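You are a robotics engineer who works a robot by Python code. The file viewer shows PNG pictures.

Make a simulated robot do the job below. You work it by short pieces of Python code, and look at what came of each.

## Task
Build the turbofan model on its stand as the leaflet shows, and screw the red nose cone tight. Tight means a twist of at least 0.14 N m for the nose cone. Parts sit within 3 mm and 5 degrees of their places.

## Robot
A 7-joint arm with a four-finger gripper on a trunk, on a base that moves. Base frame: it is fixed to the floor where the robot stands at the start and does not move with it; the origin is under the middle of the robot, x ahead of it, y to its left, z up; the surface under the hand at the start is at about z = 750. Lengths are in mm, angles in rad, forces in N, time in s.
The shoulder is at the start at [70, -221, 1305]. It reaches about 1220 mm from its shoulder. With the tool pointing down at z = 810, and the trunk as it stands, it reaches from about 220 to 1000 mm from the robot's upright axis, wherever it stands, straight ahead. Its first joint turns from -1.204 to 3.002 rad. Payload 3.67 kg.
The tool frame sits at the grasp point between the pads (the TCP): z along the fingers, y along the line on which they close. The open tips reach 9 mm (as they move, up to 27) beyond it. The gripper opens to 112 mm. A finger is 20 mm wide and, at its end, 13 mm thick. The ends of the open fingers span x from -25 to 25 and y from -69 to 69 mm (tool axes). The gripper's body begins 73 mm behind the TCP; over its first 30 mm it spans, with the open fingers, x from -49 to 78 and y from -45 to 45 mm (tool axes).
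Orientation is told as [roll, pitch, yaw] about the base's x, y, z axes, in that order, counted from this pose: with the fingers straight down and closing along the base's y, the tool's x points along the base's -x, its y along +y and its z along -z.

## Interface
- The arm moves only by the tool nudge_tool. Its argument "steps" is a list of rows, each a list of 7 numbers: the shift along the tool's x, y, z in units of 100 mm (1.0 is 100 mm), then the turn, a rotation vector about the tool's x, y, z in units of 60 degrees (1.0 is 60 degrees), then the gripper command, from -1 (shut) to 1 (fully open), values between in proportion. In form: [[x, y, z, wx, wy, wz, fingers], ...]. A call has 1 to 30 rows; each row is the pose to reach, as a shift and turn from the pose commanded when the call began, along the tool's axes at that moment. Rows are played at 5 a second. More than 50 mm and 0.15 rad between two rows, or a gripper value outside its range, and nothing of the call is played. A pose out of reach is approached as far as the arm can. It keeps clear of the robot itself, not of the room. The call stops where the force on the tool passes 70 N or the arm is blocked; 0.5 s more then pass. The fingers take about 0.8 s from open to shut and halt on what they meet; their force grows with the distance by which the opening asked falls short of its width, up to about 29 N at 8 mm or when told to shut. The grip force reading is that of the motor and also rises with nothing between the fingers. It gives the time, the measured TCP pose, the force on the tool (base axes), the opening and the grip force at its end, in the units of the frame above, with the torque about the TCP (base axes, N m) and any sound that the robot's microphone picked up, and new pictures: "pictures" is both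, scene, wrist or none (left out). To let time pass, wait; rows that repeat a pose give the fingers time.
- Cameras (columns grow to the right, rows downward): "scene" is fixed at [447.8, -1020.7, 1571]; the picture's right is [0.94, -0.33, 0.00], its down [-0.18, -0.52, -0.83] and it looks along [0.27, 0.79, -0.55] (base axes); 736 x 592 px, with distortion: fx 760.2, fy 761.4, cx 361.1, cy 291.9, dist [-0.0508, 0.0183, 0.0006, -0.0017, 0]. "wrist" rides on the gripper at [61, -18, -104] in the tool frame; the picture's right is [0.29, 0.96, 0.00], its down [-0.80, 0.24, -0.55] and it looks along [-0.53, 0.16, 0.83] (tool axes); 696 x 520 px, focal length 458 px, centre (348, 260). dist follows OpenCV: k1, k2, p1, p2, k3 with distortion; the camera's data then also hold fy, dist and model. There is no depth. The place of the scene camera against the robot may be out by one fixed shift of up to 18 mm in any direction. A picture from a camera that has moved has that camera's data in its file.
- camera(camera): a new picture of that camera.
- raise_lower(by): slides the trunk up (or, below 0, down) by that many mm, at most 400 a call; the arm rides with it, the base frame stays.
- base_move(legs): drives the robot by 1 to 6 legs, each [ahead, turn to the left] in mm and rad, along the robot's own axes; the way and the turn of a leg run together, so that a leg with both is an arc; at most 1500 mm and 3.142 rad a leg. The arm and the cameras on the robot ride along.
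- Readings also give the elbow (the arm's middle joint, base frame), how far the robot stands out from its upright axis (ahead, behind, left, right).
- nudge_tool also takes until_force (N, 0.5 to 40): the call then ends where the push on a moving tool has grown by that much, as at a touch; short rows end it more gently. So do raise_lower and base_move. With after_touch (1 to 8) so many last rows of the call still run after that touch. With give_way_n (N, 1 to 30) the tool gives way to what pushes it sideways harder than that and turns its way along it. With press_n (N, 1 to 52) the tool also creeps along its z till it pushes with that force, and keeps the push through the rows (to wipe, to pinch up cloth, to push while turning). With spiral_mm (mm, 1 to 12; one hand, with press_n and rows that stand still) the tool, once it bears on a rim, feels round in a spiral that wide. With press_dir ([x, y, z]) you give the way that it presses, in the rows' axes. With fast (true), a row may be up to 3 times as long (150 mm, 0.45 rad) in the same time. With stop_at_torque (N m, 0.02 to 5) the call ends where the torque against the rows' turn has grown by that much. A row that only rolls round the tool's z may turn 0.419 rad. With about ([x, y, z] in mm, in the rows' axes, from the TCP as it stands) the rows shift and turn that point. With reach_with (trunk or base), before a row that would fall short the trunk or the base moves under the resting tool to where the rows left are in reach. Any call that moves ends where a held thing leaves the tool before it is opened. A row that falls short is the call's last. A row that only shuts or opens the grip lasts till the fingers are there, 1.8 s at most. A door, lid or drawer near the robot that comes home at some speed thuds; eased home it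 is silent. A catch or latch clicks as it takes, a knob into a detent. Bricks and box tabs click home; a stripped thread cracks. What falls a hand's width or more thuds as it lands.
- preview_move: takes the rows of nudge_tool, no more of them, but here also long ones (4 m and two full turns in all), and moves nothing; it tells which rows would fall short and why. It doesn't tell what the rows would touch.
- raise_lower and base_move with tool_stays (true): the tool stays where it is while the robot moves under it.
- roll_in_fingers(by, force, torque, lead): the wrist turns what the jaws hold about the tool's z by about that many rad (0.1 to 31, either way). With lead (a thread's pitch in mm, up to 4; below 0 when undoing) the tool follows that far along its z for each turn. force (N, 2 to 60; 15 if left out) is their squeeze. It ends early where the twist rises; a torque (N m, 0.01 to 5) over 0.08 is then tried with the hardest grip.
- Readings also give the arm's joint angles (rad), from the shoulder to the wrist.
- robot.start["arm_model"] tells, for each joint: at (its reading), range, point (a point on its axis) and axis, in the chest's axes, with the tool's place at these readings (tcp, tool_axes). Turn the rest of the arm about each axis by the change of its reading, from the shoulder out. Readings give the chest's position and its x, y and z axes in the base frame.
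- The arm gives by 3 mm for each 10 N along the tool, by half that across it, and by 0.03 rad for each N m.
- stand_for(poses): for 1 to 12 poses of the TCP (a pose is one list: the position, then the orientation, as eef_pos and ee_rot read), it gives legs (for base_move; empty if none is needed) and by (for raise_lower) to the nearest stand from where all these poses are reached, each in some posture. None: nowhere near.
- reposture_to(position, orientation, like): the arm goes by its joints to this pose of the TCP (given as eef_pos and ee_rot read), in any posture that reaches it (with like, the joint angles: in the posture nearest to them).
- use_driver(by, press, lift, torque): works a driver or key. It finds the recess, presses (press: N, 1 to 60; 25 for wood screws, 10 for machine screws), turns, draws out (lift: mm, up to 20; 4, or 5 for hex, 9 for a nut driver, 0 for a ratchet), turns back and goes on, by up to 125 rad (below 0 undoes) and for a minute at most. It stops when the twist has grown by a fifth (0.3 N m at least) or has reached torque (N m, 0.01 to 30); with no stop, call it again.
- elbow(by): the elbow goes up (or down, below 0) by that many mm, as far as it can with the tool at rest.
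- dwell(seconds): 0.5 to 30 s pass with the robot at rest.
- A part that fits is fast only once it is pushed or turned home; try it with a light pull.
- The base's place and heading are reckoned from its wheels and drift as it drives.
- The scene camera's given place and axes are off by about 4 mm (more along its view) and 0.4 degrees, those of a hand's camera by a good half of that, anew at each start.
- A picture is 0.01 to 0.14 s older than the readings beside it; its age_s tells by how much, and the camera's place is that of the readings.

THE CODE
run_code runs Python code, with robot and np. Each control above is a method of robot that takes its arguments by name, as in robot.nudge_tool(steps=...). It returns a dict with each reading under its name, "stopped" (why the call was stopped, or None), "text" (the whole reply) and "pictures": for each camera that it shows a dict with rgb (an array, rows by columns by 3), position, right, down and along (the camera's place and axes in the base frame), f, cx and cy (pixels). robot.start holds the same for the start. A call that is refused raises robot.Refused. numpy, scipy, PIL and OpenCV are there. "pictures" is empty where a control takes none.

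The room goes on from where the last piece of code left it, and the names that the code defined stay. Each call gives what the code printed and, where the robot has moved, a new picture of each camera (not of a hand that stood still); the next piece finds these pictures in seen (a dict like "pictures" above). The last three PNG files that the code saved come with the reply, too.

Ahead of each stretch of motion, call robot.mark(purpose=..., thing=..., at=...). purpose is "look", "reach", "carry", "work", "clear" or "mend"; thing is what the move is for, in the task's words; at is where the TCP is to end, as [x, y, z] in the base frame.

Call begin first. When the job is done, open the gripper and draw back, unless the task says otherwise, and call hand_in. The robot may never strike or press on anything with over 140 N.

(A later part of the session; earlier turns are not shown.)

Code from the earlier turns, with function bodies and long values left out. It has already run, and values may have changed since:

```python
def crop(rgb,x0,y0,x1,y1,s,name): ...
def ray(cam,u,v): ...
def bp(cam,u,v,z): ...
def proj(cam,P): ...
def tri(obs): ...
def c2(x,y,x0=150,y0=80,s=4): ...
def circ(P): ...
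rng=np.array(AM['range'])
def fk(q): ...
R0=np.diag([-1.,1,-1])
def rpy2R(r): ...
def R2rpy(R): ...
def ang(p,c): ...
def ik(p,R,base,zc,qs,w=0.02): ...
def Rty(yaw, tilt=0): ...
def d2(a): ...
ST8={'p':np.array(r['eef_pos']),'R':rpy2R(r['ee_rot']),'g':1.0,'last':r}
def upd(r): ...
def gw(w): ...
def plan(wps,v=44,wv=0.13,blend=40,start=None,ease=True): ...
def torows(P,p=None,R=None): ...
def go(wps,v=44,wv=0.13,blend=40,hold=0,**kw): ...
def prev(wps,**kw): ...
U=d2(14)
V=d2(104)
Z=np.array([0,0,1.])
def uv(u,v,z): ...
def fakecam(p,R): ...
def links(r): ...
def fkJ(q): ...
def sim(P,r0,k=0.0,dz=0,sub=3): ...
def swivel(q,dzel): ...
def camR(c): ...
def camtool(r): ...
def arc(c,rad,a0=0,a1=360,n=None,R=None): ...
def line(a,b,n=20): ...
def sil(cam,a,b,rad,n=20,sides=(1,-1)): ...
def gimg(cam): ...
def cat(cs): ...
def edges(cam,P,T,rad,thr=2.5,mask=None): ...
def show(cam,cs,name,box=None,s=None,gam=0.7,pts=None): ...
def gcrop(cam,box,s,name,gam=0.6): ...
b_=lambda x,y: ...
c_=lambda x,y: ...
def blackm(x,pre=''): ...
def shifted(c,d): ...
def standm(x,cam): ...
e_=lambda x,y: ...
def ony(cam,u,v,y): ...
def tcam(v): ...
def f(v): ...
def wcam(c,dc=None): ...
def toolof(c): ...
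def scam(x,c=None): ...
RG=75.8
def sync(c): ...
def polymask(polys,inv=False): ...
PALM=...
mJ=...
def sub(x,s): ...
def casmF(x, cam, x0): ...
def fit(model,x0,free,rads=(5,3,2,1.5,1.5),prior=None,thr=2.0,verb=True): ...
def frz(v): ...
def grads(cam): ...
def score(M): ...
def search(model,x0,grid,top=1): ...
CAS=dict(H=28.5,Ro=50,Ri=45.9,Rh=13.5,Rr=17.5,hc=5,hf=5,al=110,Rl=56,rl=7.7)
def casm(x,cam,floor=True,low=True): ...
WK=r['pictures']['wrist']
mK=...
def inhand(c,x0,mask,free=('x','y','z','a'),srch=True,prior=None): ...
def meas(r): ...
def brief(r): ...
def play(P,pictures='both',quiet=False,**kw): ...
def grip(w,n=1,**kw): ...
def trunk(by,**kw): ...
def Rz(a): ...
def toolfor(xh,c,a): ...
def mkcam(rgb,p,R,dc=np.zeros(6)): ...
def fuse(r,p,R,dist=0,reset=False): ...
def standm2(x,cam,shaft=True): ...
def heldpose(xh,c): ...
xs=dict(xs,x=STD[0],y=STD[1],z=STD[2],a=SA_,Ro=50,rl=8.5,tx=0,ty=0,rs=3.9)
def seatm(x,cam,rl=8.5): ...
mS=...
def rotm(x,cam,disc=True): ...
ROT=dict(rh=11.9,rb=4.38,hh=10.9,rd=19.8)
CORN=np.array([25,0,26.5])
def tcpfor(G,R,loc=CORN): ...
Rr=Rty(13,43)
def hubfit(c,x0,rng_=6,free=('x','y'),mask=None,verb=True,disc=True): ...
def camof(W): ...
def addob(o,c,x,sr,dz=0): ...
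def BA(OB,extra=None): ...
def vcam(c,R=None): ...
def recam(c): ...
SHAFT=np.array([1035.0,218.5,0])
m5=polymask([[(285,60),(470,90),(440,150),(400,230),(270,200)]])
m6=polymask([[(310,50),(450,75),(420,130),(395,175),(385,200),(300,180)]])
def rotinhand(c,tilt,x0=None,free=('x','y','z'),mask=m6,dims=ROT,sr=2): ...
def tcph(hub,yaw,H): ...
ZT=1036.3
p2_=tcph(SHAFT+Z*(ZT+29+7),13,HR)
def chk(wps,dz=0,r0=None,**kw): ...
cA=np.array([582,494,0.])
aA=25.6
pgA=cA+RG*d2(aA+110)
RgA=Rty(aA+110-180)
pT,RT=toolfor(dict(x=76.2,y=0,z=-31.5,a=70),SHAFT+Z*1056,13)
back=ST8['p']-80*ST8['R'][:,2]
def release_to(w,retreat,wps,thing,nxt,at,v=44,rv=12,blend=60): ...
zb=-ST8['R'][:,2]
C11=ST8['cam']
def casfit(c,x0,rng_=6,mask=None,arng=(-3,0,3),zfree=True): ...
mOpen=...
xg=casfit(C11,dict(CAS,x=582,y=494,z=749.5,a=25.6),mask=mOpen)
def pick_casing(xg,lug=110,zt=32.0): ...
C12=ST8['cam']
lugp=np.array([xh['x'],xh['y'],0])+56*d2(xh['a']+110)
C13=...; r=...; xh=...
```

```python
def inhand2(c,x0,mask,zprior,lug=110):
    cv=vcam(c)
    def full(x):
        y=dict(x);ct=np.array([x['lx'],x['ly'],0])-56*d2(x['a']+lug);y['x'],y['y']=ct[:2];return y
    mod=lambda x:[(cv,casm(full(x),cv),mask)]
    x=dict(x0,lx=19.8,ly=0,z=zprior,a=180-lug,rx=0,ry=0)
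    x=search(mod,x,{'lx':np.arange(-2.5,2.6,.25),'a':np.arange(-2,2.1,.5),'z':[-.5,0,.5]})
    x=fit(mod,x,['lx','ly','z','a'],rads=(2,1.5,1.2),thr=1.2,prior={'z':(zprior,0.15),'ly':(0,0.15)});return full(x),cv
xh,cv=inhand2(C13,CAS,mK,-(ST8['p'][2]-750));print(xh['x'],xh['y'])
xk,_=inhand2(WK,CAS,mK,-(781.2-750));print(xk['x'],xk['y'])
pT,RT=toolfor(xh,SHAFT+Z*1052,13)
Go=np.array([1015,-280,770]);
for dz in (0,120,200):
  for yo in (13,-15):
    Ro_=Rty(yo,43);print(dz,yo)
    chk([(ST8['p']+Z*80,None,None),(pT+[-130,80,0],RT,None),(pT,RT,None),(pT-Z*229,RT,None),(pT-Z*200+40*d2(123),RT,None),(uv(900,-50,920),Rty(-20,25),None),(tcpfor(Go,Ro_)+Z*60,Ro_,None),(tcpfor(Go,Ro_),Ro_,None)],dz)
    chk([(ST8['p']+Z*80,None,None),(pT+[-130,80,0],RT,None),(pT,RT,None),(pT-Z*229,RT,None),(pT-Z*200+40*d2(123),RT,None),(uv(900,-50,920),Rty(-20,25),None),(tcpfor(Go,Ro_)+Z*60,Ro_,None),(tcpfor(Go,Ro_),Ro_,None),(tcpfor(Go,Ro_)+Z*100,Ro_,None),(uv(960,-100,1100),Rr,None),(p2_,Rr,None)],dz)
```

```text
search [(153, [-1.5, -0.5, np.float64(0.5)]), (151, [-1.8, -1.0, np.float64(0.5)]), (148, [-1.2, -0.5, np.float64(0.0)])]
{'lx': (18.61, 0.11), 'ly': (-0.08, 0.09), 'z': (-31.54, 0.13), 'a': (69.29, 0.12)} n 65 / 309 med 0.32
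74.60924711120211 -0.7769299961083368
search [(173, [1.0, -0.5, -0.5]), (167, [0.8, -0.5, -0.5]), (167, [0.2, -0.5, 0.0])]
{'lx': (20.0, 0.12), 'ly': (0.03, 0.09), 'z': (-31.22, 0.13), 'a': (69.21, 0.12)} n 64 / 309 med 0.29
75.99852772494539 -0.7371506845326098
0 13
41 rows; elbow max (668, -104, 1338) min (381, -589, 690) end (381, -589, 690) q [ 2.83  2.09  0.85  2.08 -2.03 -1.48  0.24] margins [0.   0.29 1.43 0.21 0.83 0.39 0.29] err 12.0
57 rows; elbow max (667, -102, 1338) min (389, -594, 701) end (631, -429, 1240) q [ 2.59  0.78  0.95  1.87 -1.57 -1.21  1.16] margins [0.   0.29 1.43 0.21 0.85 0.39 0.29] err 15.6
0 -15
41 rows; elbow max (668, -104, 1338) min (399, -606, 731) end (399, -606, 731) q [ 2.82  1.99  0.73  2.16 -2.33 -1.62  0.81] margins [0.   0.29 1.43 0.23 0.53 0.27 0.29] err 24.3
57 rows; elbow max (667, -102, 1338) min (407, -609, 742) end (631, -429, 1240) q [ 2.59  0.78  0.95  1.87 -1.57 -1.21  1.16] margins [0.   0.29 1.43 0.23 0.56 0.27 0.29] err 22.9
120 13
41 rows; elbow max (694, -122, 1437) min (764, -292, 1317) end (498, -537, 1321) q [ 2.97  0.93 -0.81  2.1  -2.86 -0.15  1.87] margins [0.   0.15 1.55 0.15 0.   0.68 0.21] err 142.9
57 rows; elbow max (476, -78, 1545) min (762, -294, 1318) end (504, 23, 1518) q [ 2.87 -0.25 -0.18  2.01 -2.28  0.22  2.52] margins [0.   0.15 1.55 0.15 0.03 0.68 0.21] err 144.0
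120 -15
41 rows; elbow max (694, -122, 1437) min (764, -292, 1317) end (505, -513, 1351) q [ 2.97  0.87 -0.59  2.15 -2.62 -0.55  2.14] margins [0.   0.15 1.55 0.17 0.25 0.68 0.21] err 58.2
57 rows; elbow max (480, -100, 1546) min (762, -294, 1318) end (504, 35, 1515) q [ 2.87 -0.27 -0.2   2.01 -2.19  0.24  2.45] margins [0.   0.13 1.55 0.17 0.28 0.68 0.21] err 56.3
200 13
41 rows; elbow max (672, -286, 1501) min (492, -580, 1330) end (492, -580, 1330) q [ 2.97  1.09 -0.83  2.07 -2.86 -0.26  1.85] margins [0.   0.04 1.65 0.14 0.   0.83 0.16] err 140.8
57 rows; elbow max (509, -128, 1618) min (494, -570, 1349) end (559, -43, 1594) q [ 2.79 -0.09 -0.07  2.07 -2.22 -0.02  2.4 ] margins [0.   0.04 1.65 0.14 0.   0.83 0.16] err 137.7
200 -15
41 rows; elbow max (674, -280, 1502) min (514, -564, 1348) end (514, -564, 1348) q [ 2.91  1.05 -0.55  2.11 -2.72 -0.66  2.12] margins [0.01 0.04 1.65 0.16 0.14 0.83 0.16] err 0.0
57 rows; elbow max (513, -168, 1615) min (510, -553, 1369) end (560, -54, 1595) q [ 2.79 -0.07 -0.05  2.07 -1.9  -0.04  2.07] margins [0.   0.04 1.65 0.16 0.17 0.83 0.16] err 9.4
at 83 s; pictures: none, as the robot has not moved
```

```python
def simseq(steps,r0=None,start=None):
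    rr=dict(r0 or ST8['last']);st=start or (ST8['p'],ST8['R'],ST8['g'])
    for s in steps:
        if s[0]=='trunk':
            rr['chest position']=list(np.array(rr['chest position'])+[0,0,s[1]]);st=(st[0]+Z*s[1],st[1],st[2]);print('trunk',s[1],'elbow z',links(rr)[3][2].round())
        elif s[0]=='stay':
            o=sim([(st[0]+Z*s[1]*(1-t),st[1],0) for t in np.linspace(0.1,1,10)],rr,0.01,s[1]);rr['chest position']=list(np.array(rr['chest position'])+[0,0,s[1]]);rr['joint angles']=o[-1][0];print('stay',o[-1][0],o[-1][1])
        elif s[0]=='elbow':
            rr['joint angles']=swivel(np.array(rr['joint angles'],float),s[1]);print('elbow',s[1],rr['joint angles'],links(rr)[3][2].round())
        else:
            o=chk(s[1],0,rr,start=st,blend=80);rr['joint angles']=o[-1][0];st=plan(s[1],start=st)[-1]
    return rr,st
Ro_=Rty(0,43)
for dz,de in ((120,-120),(150,-150),(120,-180)):
    print('---',dz,de)
    simseq([('trunk',dz),('go',[(pT+[-130,80,0],RT,None),(pT,RT,None),(pT-Z*229,RT,None)]),('elbow',de),
      ('go',[(pT-Z*200+40*d2(123),RT,None),(uv(930,-50,920),Rty(-30,15),None),(tcpfor(Go,Ro_)+Z*60,Ro_,None),(tcpfor(Go,Ro_),Ro_,None)]),
      ('go',[(tcpfor(Go,Ro_)+Z*100,Ro_,None),(uv(980,-120,1100),Rr,None),(p2_,Rr,None)])])
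```

```text
--- 120 -120
trunk 120 elbow z 1428.0
20 rows; elbow max (689, -96, 1441) min (768, -295, 1309) end (768, -295, 1309) q [ 2.25  0.51  0.66  1.76 -1.   -1.02  2.19] margins [0.45 0.3  1.51 0.5  1.86 0.68 0.3 ] err 0.0
elbow -120 [ 1.98  0.7   1.09  1.76 -1.3  -1.31  2.33] 1189.0
19 rows; elbow max (733, -428, 1231) min (316, -624, 905) end (316, -624, 905) q [ 2.29  1.98  0.9   2.12 -2.25 -1.12  0.7 ] margins [0.61 0.59 1.46 0.24 0.61 0.53 0.65] err 0.0
17 rows; elbow max (687, -464, 1253) min (319, -625, 909) end (687, -464, 1253) q [ 2.28  0.91  1.16  2.01 -1.84 -1.3   1.29] margins [0.6  0.6  1.4  0.25 0.65 0.63 1.71] err 0.0
--- 150 -150
trunk 150 elbow z 1458.0
20 rows; elbow max (692, -93, 1468) min (777, -287, 1330) end (777, -287, 1330) q [ 2.22  0.5   0.63  1.76 -1.02 -0.97  2.2 ] margins [0.46 0.3  1.51 0.5  1.84 0.73 0.3 ] err 0.0
elbow -150 [ 1.87  0.72  1.17  1.76 -1.38 -1.34  2.35] 1180.0
19 rows; elbow max (744, -435, 1222) min (314, -631, 966) end (314, -631, 966) q [ 2.14  1.94  0.94  2.11 -2.28 -1.01  0.78] margins [0.78 0.63 1.38 0.23 0.58 0.51 0.62] err 0.0
17 rows; elbow max (699, -470, 1252) min (314, -631, 968) end (699, -470, 1252) q [ 2.18  0.93  1.23  2.03 -1.91 -1.32  1.31] margins [0.72 0.63 1.33 0.23 0.61 0.63 1.69] err 0.0
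--- 120 -180
trunk 120 elbow z 1428.0
20 rows; elbow max (689, -96, 1441) min (768, -295, 1309) end (768, -295, 1309) q [ 2.25  0.51  0.66  1.76 -1.   -1.02  2.19] margins [0.45 0.3  1.51 0.5  1.86 0.68 0.3 ] err 0.0
elbow -180 [ 1.82  0.75  1.31  1.76 -1.41 -1.45  2.36] 1129.0
19 rows; elbow max (746, -444, 1168) min (316, -636, 964) end (315, -636, 964) q [ 2.01  1.91  1.09  2.12 -2.23 -1.01  0.79] margins [0.9  0.66 1.25 0.24 0.63 0.41 0.62] err 0.0
17 rows; elbow max (707, -470, 1206) min (316, -636, 964) end (707, -470, 1206) q [ 2.11  0.94  1.37  2.01 -1.89 -1.41  1.26] margins [0.81 0.66 1.18 0.25 0.67 0.56 1.75] err 0.0
at 83 s; pictures: none, as the robot has not moved
```

```python
ZSEAT=822.6
robot.mark(purpose="carry",thing="second grey casing",at=toolfor(xh,SHAFT+Z*ZSEAT,13)[0].tolist())
r=trunk(130)
pT,RT=toolfor(xh,SHAFT+Z*1050,13)
r=go([(pT+[-130,80,6],RT,None),(pT,RT,None)],blend=80)
xh2,cv=inhand2(ST8['cam'],CAS,mK,xh['z'])
gcrop(r['pictures']['scene'],(380,60,490,170),7,'c.png')
if not r['stopped']:
    r=go([(toolfor(xh,SHAFT+Z*(ZSEAT+25),13)[0],RT,None)],v=11);C14=ST8['cam']
    xs2=dict(xs,x=SHAFT[0],y=SHAFT[1],z=ZSEAT,a=13)
    show(C14,seatm(xs2,C14,7.7),'a.png',box=(260,160,380,410),s=5)
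```

```text
t 85.1 p [528.31 548.2  911.09] rpy [  0.06  -0.08 -44.52] inn [ 0.51 -0.36 -1.32] [ 0.01 -0.07  0.09] F [-0.6, -0.8, -0.6] T [0.01, 0.03, -0.04] w 16.3 ff 28.7 elb [643.2, 193.7, 1435.3] q [2.457, -0.133, 1.075, 1.993, -0.757, -0.838, 2.733] sh 1049.0
t 88.6 p [ 994.08  280.   1081.28] rpy [ -0.02   0.02 -56.31] inn [-0.21 -1.38 -0.36] [ 0.03  0.15 -0.11] F [0.2, 0.0, -0.3] T [0.06, 0.01, 0.02] w 16.3 ff 28.9 elb [757.1, -129.9, 1390.4] q [2.45, 0.529, 0.77, 1.634, -0.836, -1.342, 2.089] sh 1049.1
search [(157, [-0.8, 0.0, -0.5]), (155, [-1.2, -0.5, 0.0]), (154, [-0.8, -0.5, -0.5])]
{'lx': (18.69, 0.12), 'ly': (-0.08, 0.08), 'z': (-31.58, 0.14), 'a': (70.04, 0.13)} n 64 / 309 med 0.37
t 92.9 p [994.1  280.26 879.25] rpy [ -0.01   0.01 -56.29] inn [-0.26 -1.42  0.21] [-0.    0.1  -0.03] F [0.9, -0.4, -0.3] T [0.04, 0.03, -0.02] w 16.3 ff 28.8 elb [810.4, -105.2, 1326.1] q [2.267, 0.517, 0.665, 1.756, -0.991, -1.045, 2.183] sh 1050.5
at 93 s; pictures: scene, wrist, c.png, a.png
```

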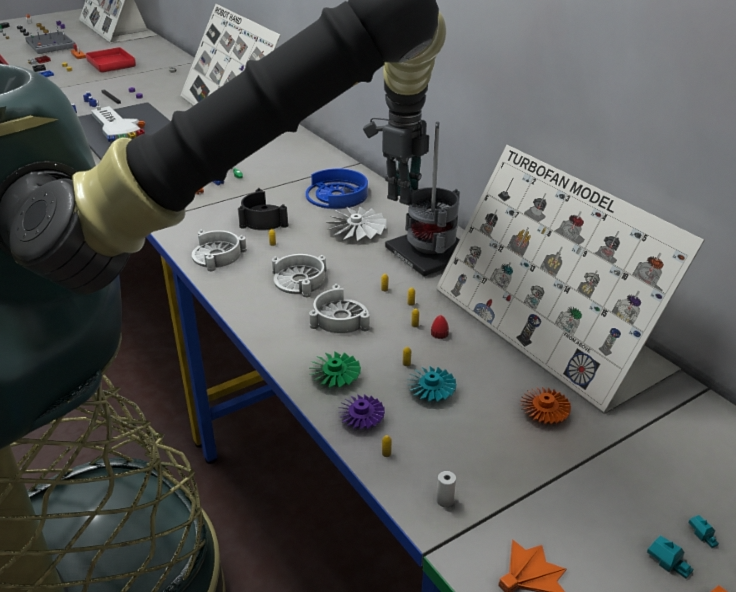

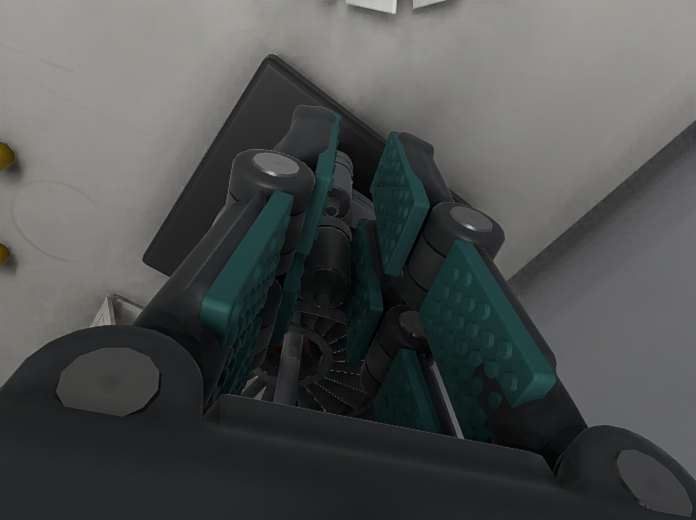

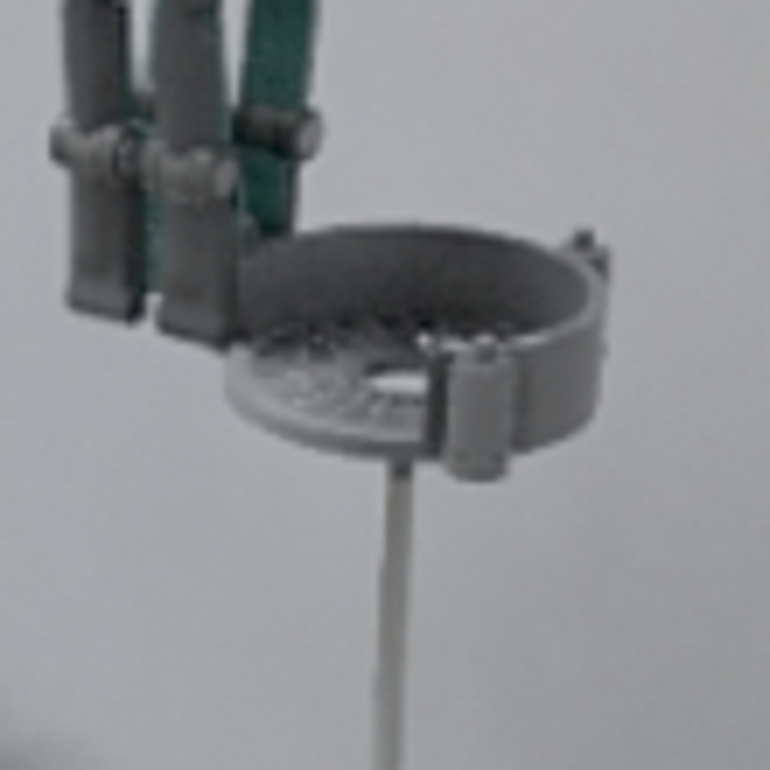

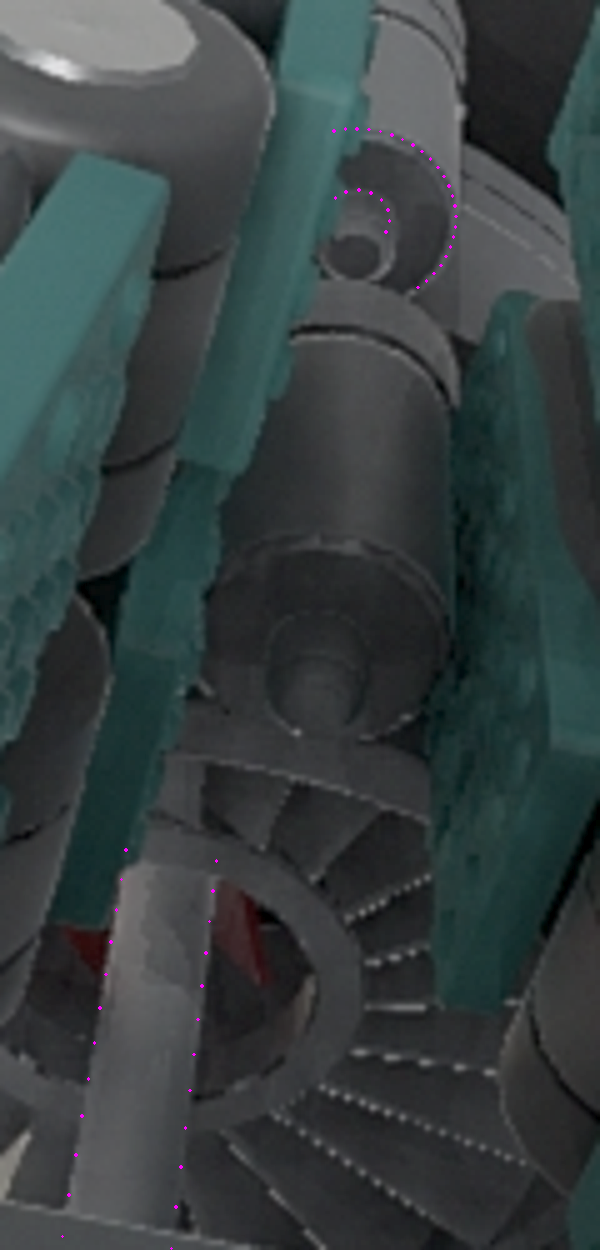

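```python
def seat_casing(xh,zseat,cam,rl=7.7,over=1.5):
    x0=dict(xs,x=SHAFT[0],y=SHAFT[1],z=zseat,a=13)
    x2=fit(lambda x:[(cam,seatm(x,cam,rl),mS)],x0,list('xyza'),rads=(3,2,1.5,1.2),prior={'z':(zseat,0.3),'a':(13,0.15)},thr=1.2)
    hp=heldpose(xh,cam);d=np.array([x2['x']-hp['x'],x2['y']-hp['y'],0]);print('corr',d,x2['a']-hp['a'])
    show(cam,seatm(x2,cam,rl),'a.png',box=(260,160,380,410),s=4)
    if np.linalg.norm(d)>2.2: print('large correction, not moved');return
    Rn=Rty(np.degrees(R2rpy(ST8['R']))[2]+np.clip(x2['a']-hp['a'],-.5,.5))
    pS=np.array([x2['x'],x2['y'],zseat])-Rn@R0@[xh['x'],xh['y'],xh['z']]
    P=plan([(pS+Z*10,Rn,None)],v=5,ease=False);P+=plan([(pS-Z*over,Rn,None)],v=1.7,ease=False,start=P[-1])
    r=play(P,until_force=4);print('above seat',ST8['p']-pS)
    gcrop(ST8['cam'],(260,160,380,410),4,'b.png');gcrop(r['pictures']['scene'],(385,int(160-(zseat-794)*0.45),480,int(270-(zseat-794)*0.45)),8,'c.png');return r
r=seat_casing(dict(xh,a=69.4,y=-0.6),ZSEAT,C14)
```

```text
{'x': (1034.91, 0.12), 'y': (218.74, 0.13), 'z': (822.62, 0.3), 'a': (13.24, 0.12)} n 45 / 64 med 0.36
corr [-0.01  0.9   0.  ] 0.16294349496524596
t 95.8 p [994.18 281.11 855.42] rpy [ -0.04  -0.04 -56.33] inn [0.36 0.09 2.79] [-0.05  0.01 -0.2 ] F [0.9, -1.3, 0.4] T [0.01, -0.1, 0.01] w 16.3 ff 28.9 elb [818.7, -101.6, 1314.8] q [2.238, 0.511, 0.656, 1.761, -1.018, -1.012, 2.199] sh 1050.4
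   > stopped in row 11: the force on the tool changed by as much as was asked; the commanded pose now lies on the row's line, as far along as the tool got
above seat [0.35 0.09 1.28]
at 96 s; pictures: scene, wrist, a.png, b.png, c.png
```

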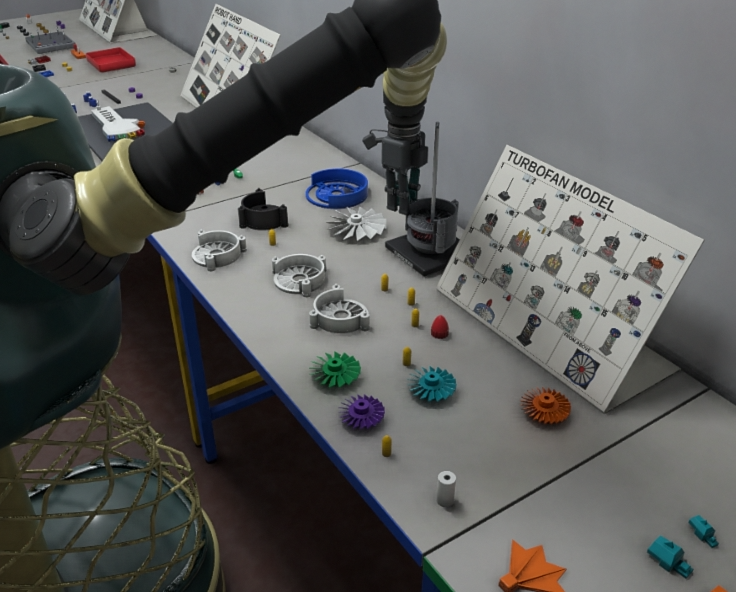

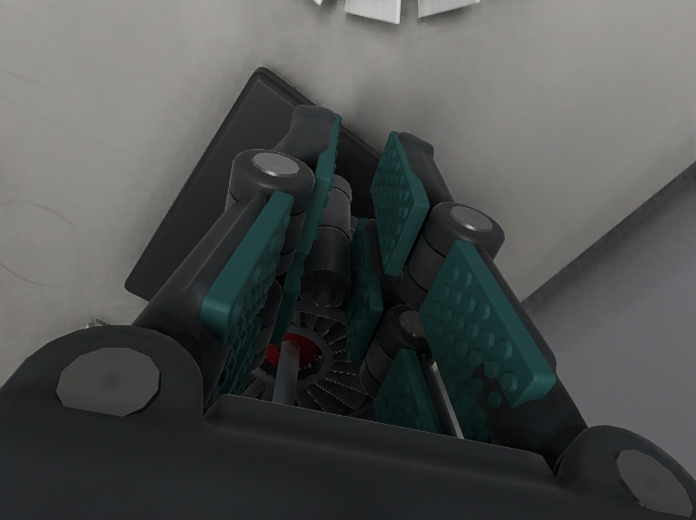

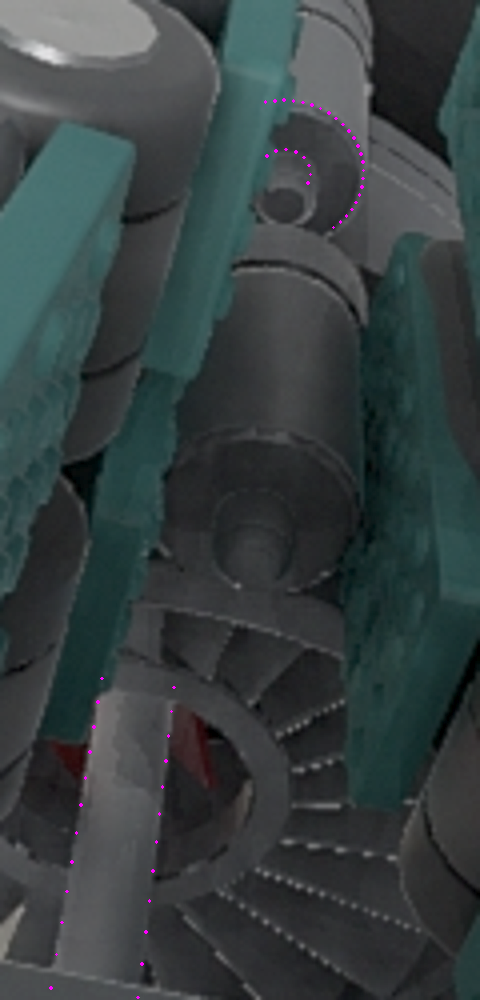

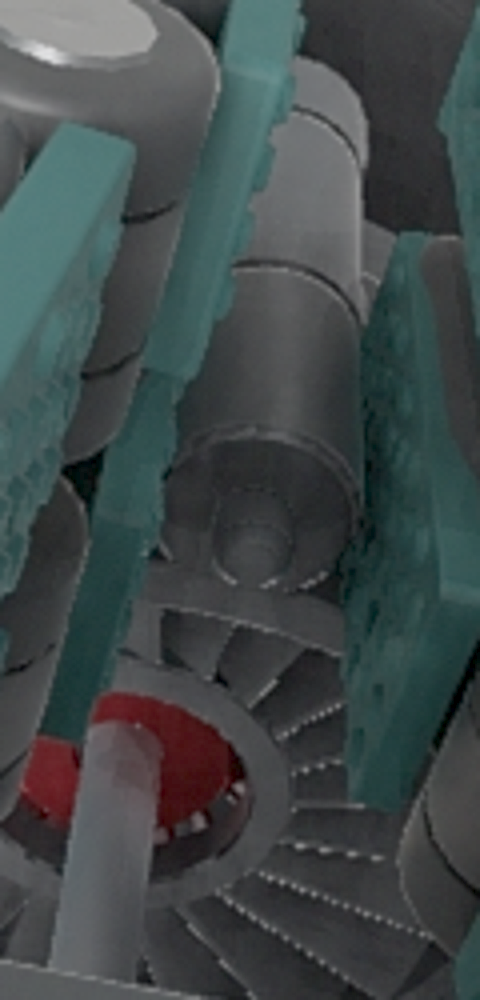

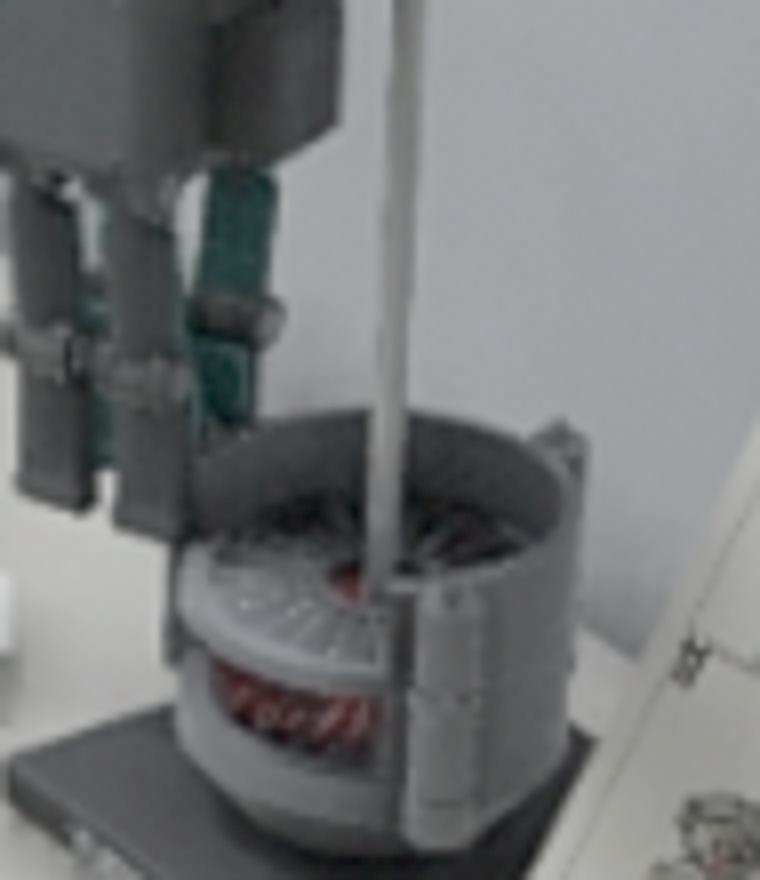

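```python
Ro_=Rty(0,43);Go=np.array([1013,-281,770.])
out=ST8['R'][:,0];p_=ST8['p'].copy()
ret=[(p_+out*20+Z*12,None,gw(36))]
wps=[(p_+out*45+Z*60,None,gw(50)),(uv(915,-20,935),Rty(-35,12),gw(60)),(tcpfor(Go,Ro_)+Z*100+[-40,60,0],Ro_,gw(56)),(tcpfor(Go,Ro_)+Z*28,Ro_,gw(56))]
robot.mark(purpose="clear",thing="second grey casing",at=ret[0][0].tolist())
grip(36,pictures='none');r=go(ret,v=12,pictures='none',quiet=True)
robot.mark(purpose="reach",thing="orange rotor",at=tcpfor(Go,Ro_).tolist())
r=robot.elbow(by=-150);fuse(r,ST8['p'],ST8['R']);brief(r)
o=chk(wps,v=40,blend=60)
```

```text
t 96.5 p [994.19 281.03 855.41] rpy [ -0.02   0.01 -56.35] inn [ 0.02 -0.21 -0.02] [ 0.1   0.02 -0.05] F [-0.3, 0.1, -0.9] T [0.01, -0.01, -0.03] w 35.5 ff 0.0 elb [818.7, -101.6, 1314.8] q [2.238, 0.511, 0.656, 1.761, -1.018, -1.012, 2.199] sh 1050.4
   > mean force: [-0.1, 0.16, 0.4]
t 98.9 p [982.63 298.23 866.95] rpy [  0.05  -0.08 -56.25] inn [-0.17  1.42  0.47] [ 0.01 -0.1   0.14] F [0.1, 0.0, 0.6] T [-0.06, -0.04, -0.03] w 35.5 ff 0.0 elb [864.0, -157.0, 1185.9] q [1.93, 0.695, 1.161, 1.765, -1.332, -1.354, 2.372] sh 1048.4
20 rows; elbow max (740, -424, 1226) min (314, -627, 933) end (314, -627, 933) q [ 2.22  1.95  0.99  2.13 -2.21 -1.12  0.71] margins [0.69 0.61 1.38 0.17 0.65 0.46 0.62] err 0.0
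at 99 s; pictures: scene, wrist
```

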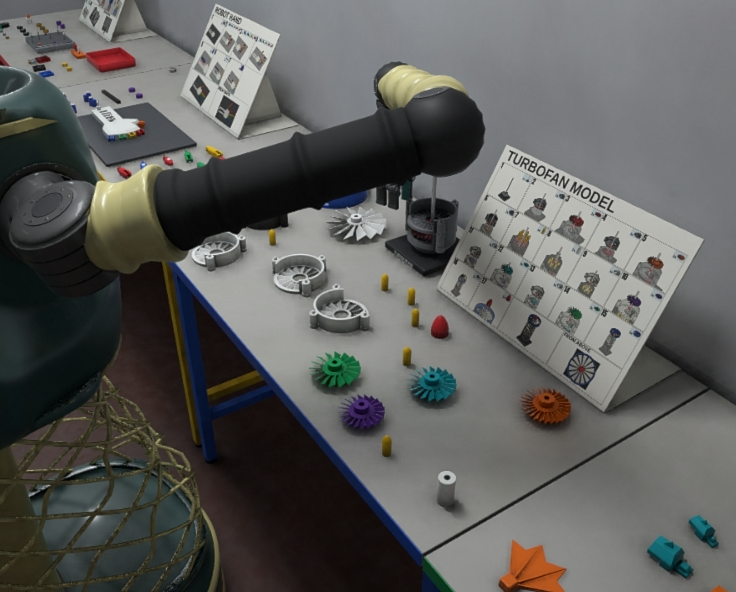

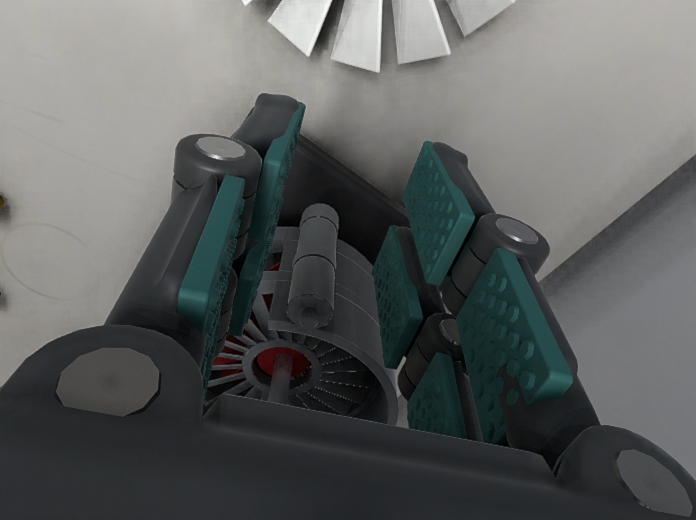

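```python
r=go(wps,v=40,blend=60);C15=ST8['cam']
xo=hubfit(C15,dict(ROT,x=1013,y=-281,z=778.9),8);show(C15,rotm(xo,C15),'a.png')
xo2=hubfit(C15,xo,1,free='xyz')
```

```text
t 103.9 p [1013.07 -279.52  834.47] rpy [  0.01 -42.91  -0.02] inn [-0.19  2.    0.06] [ 0.02  0.37 -0.06] F [-0.4, -0.3, 0.0] T [-0.06, -0.02, -0.04] w 56.6 ff 0.1 elb [458.7, -537.2, 940.4] q [2.19, 1.941, 1.009, 2.129, -2.208, -1.115, 0.723] sh 1048.9
search [(188, [-5.0, -2.0]), (187, [-4.2, -2.0]), (181, [-4.2, -1.2])]
{'x': (1008.53, 0.05), 'y': (-282.78, 0.04)} n 68 / 106 med 0.34
search [(196, [-0.2, -0.2]), (173, [0.5, -0.2]), (171, [0.5, 0.5])]
{'x': (1007.93, 0.28), 'y': (-282.82, 0.05), 'z': (779.38, 0.23)} n 68 / 106 med 0.32
at 104 s; pictures: scene, wrist, a.png
```

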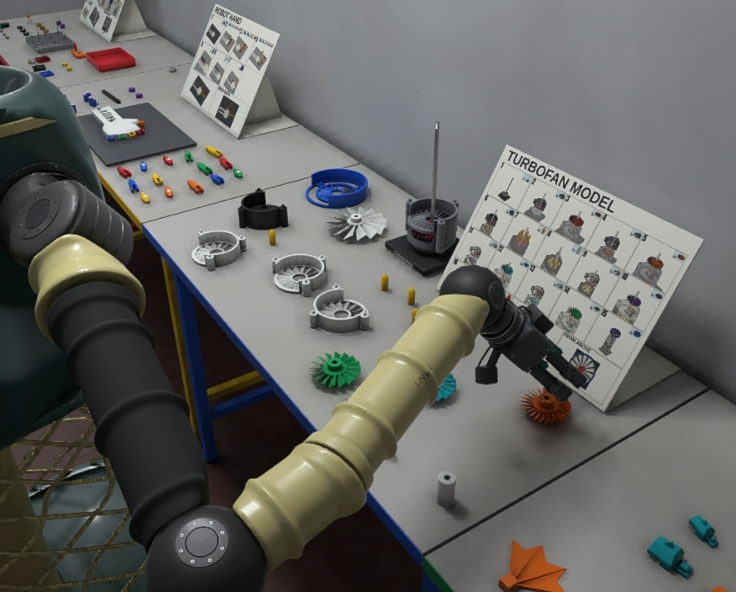

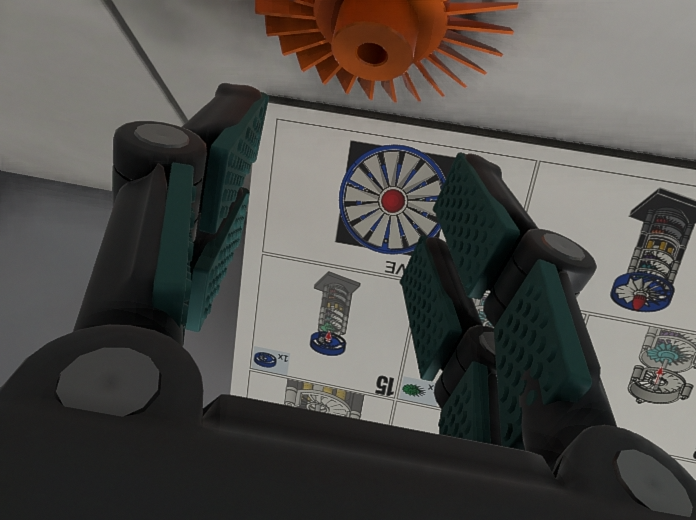

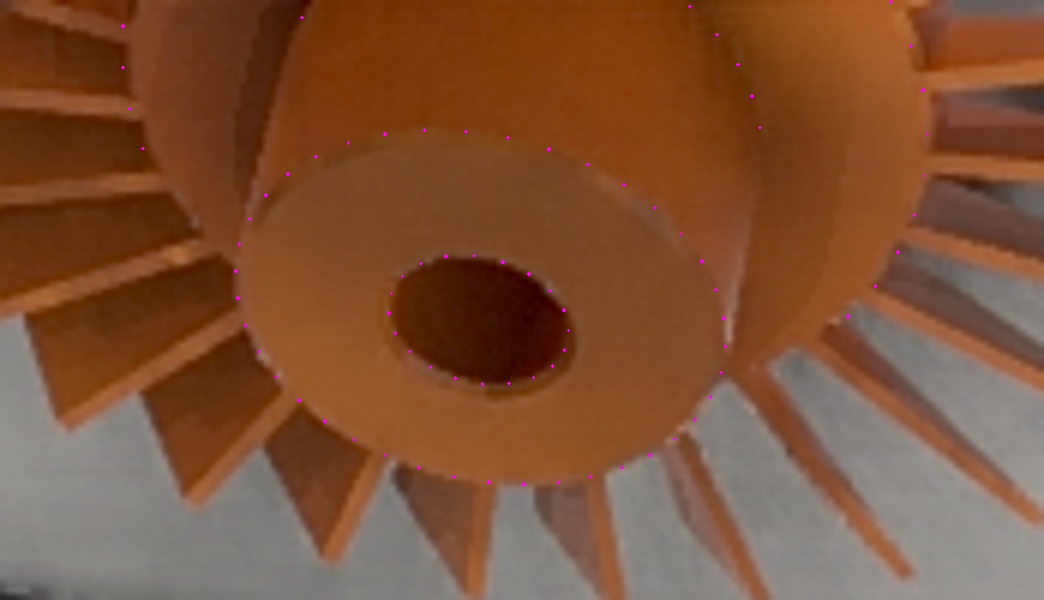

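```python
def pick_rotor(hub,R,name,dims=ROT,depth=9,tilt=43):
    G=np.array(hub,float)-Z*depth;pG=tcpfor(G,R)
    r=go([(pG+Z*16,R,gw(42)),(pG,R,gw(40))],v=5,blend=5,until_force=3)
    x,cv=rotinhand(ST8['cam'],tilt,mask=m5,dims=dims);want=Rty(0,tilt)@CORN+Z*depth;e=np.array([x['x'],x['y'],x['z']])-want;print('hub error',e)
    if r['stopped'] or abs(e[0])>2.2 or abs(e[1])>3 or abs(e[2])>1.8: show(cv,rotm(x,cv),'a.png',box=(200,0,540,260),s=3);print('NOT GRIPPED');return None
    r=grip(None,pictures='none')
    robot.mark(purpose="carry",thing=name,at=(SHAFT+Z*900).tolist())
    r=go([(ST8['p']+Z*30,None,None)],v=10)
    x,cv=rotinhand(ST8['cam'],tilt,free=('x','y','z','rx','ry'),dims=dims);show(cv,rotm(x,cv),'a.png',box=(200,0,540,260),s=3)
    return x
xh=pick_rotor([1008.3,-282.8,779.0],Ro_,"orange rotor")
```

```text
t 106.6 p [1007.96 -283.66  806.77] rpy [  0.02 -42.97  -0.04] inn [-1.22 -1.92  0.74] [ 0.08  0.12 -0.12] F [-0.2, 0.6, 0.2] T [0.02, 0.0, -0.01] w 39.6 ff 0.0 elb [446.9, -534.4, 936.7] q [2.175, 1.963, 0.969, 2.128, -2.248, -1.063, 0.731] sh 1050.2
search [(166, [np.float64(1.8), np.float64(1.8)]), (134, [np.float64(1.0), np.float64(1.8)]), (129, [np.float64(1.8), np.float64(1.0)])]
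{'x': (-0.28, 0.22), 'y': (1.73, 0.07), 'z': (-26.01, 0.14)} n 74 / 106 med 0.32
hub error [-0.06  1.73  1.42]
t 107.2 p [1007.75 -284.11  807.01] rpy [  0.05 -42.96  -0.06] inn [-0.96 -2.04  1.13] [ 0.11  0.06 -0.03] F [-0.2, 0.6, 0.3] T [-0.01, -0.03, 0.01] w 24.1 ff 28.9 elb [446.9, -534.4, 936.7] q [2.175, 1.963, 0.97, 2.126, -2.246, -1.063, 0.73] sh 1050.1
   > mean force: [-0.53, -0.11, 0.05]
t 108.6 p [1007.82 -284.47  836.79] rpy [  0.06 -42.95  -0.07] inn [ 0.21 -1.13 -0.68] [0.04 0.1  0.  ] F [0.4, -0.9, 0.3] T [0.0, -0.01, -0.01] w 24.1 ff 28.8 elb [451.1, -534.3, 938.1] q [2.182, 1.958, 1.026, 2.135, -2.203, -1.114, 0.709] sh 1050.1
search [(202, [np.float64(1.8), np.float64(0.2)]), (191, [np.float64(1.0), np.float64(0.2)]), (180, [np.float64(1.8), np.float64(-0.5)])]
{'x': (2.05, 0.31), 'y': (0.36, 0.06), 'z': (-27.85, 0.18), 'rx': (0.24, 0.34), 'ry': (-1.14, 0.29)} n 72 / 106 med 0.36
at 109 s; pictures: scene, wrist, a.png
```

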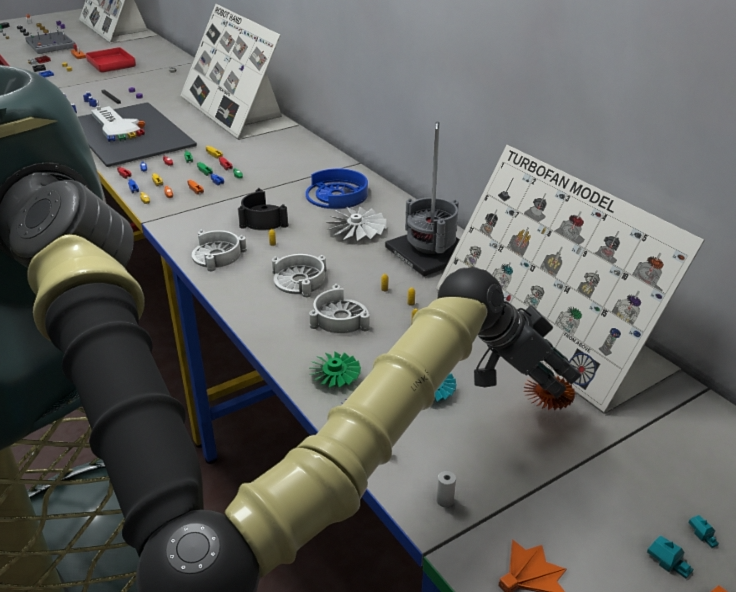

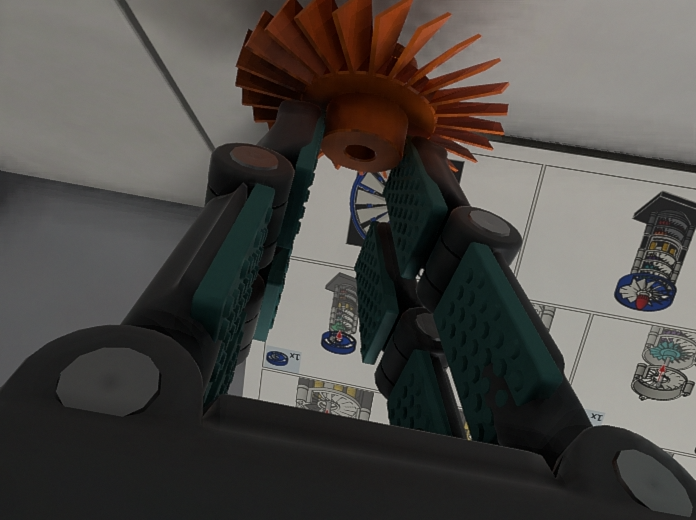

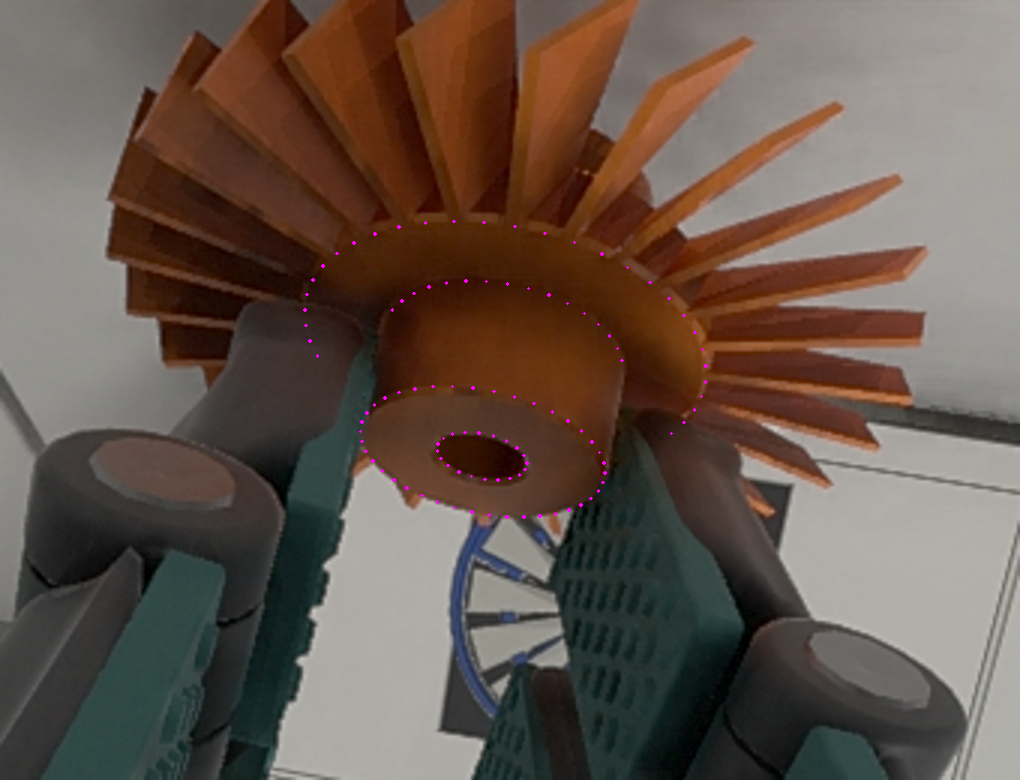

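```python
cv=vcam(ST8['cam'],Rty(0,43))
xh=fit(lambda x:[(cv,rotm(x,cv),m6)],xh,['x','y','z','rx','ry'],rads=(1.5,1.2),prior={'z':(-28.2,0.2),'rx':(0,0.3),'ry':(0,0.3)})
HO=np.array([xh['x'],xh['y'],xh['z']])
p1_=tcph(SHAFT-75*d2(13)+Z*(ZT+29+22),13,HO)+V*-40;p2_=tcph(SHAFT+Z*(ZT+29+9),13,HO)
wps=[(ST8['p']+Z*90-U*15,Ro_,None),(p1_,Rr,None),(p2_,Rr,None)]
o=chk(wps,blend=70)
r=go(wps,v=40,blend=70)
gcrop(r['pictures']['scene'],(380,60,490,170),9,'b.png')
```

```text
{'x': (2.3, 0.33), 'y': (0.38, 0.06), 'z': (-27.99, 0.19), 'rx': (0.17, 0.27), 'ry': (-1.27, 0.3)} n 74 / 106 med 0.33
17 rows; elbow max (697, -470, 1236) min (308, -629, 938) end (697, -470, 1236) q [ 2.19  0.93  1.27  2.02 -1.88 -1.35  1.29] margins [0.71 0.6  1.29 0.22 0.69 0.58 1.71] err 0.0
t 112.6 p [1032.54  217.99 1101.64] rpy [ -0.02 -42.98  13.01] inn [-0.42  0.53 -0.9 ] [-0.13  0.1  -0.05] F [0.3, 0.2, -0.7] T [0.01, -0.01, -0.01] w 24.1 ff 29.0 elb [786.3, -285.1, 1246.2] q [2.215, 0.925, 1.225, 2.021, -1.869, -1.332, 1.293] sh 1052.2
at 113 s; pictures: scene, wrist, b.png
```

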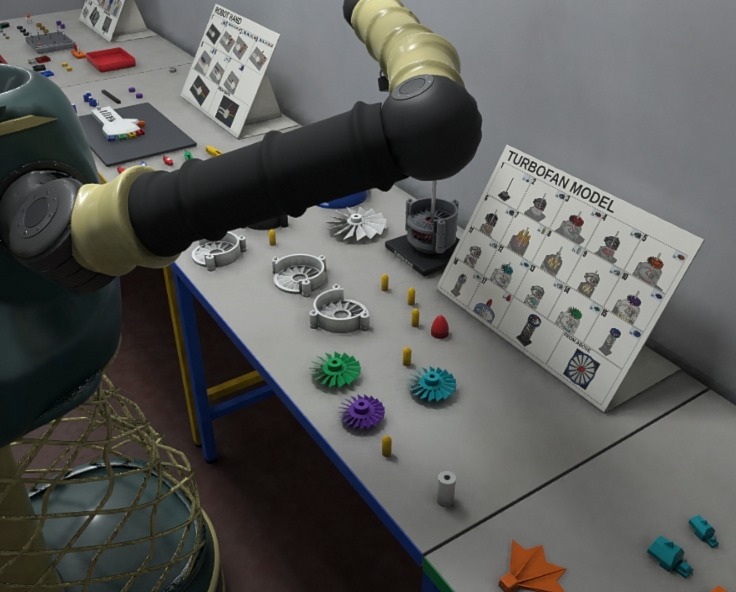

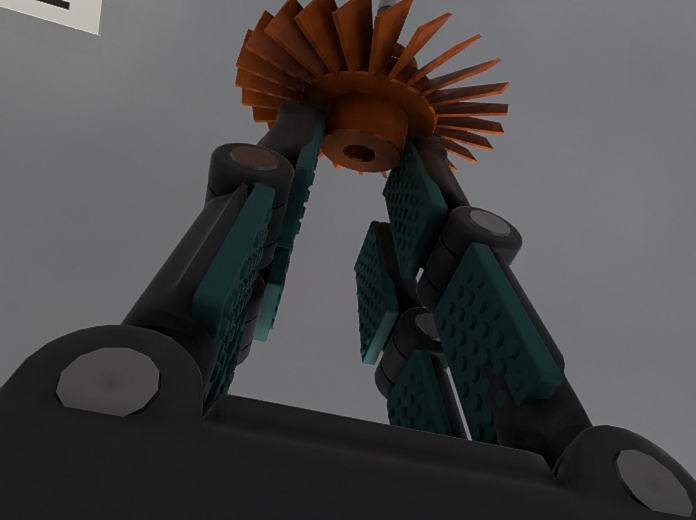

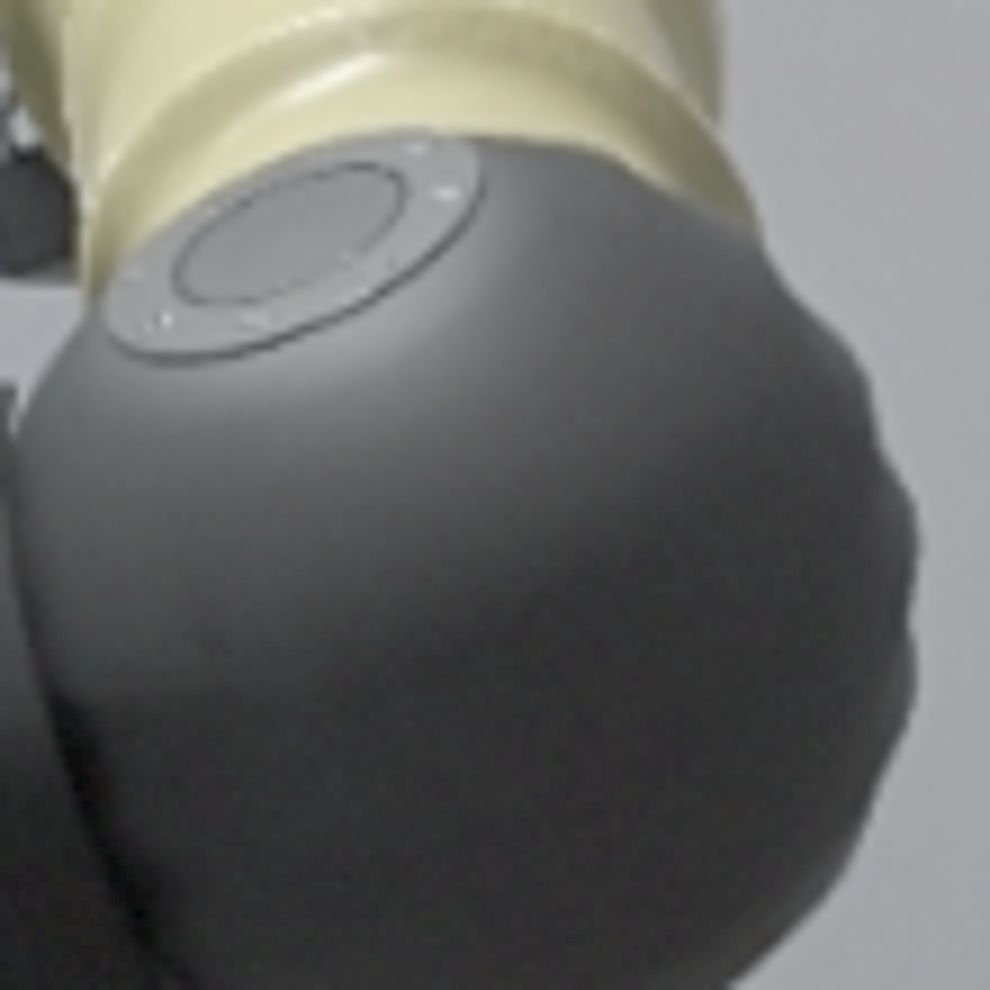

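```python
c=ST8['cam'];show(c,sil(c,SHAFT+Z*1020,SHAFT+Z*1035,3.65,8)+[arc(SHAFT+Z*ZT,2.8,n=12)],'b.png',box=(340,0,440,80),s=9)
r=go([(tcph(SHAFT+Z*(ZT+29+4),13,HO),Rr,None),(tcph(SHAFT+Z*(ZT-8),13,HO),Rr,None)],v=3.5,until_force=3)
print('hub top',ST8['p'][2]+HO[2]);gcrop(ST8['cam'],(230,30,480,270),4,'a.png')
```

```text
t 114.1 p [1033.15  216.88 1093.5 ] rpy [ -0.14 -42.94  12.98] inn [ 0.3  -0.73 37.33] [-0.11  0.03 -0.11] F [1.1, -0.8, 1.8] T [0.03, 0.0, -0.01] w 24.1 ff 29.2 elb [783.3, -286.6, 1246.1] q [2.211, 0.929, 1.213, 2.03, -1.881, -1.321, 1.302] sh 1052.2
   > stopped in row 5: the force on the tool changed by as much as was asked; the commanded pose now lies on the row's line, as far along as the tool got
hub top 1065.5149491311377
at 114 s; pictures: scene, wrist, b.png, a.png
```

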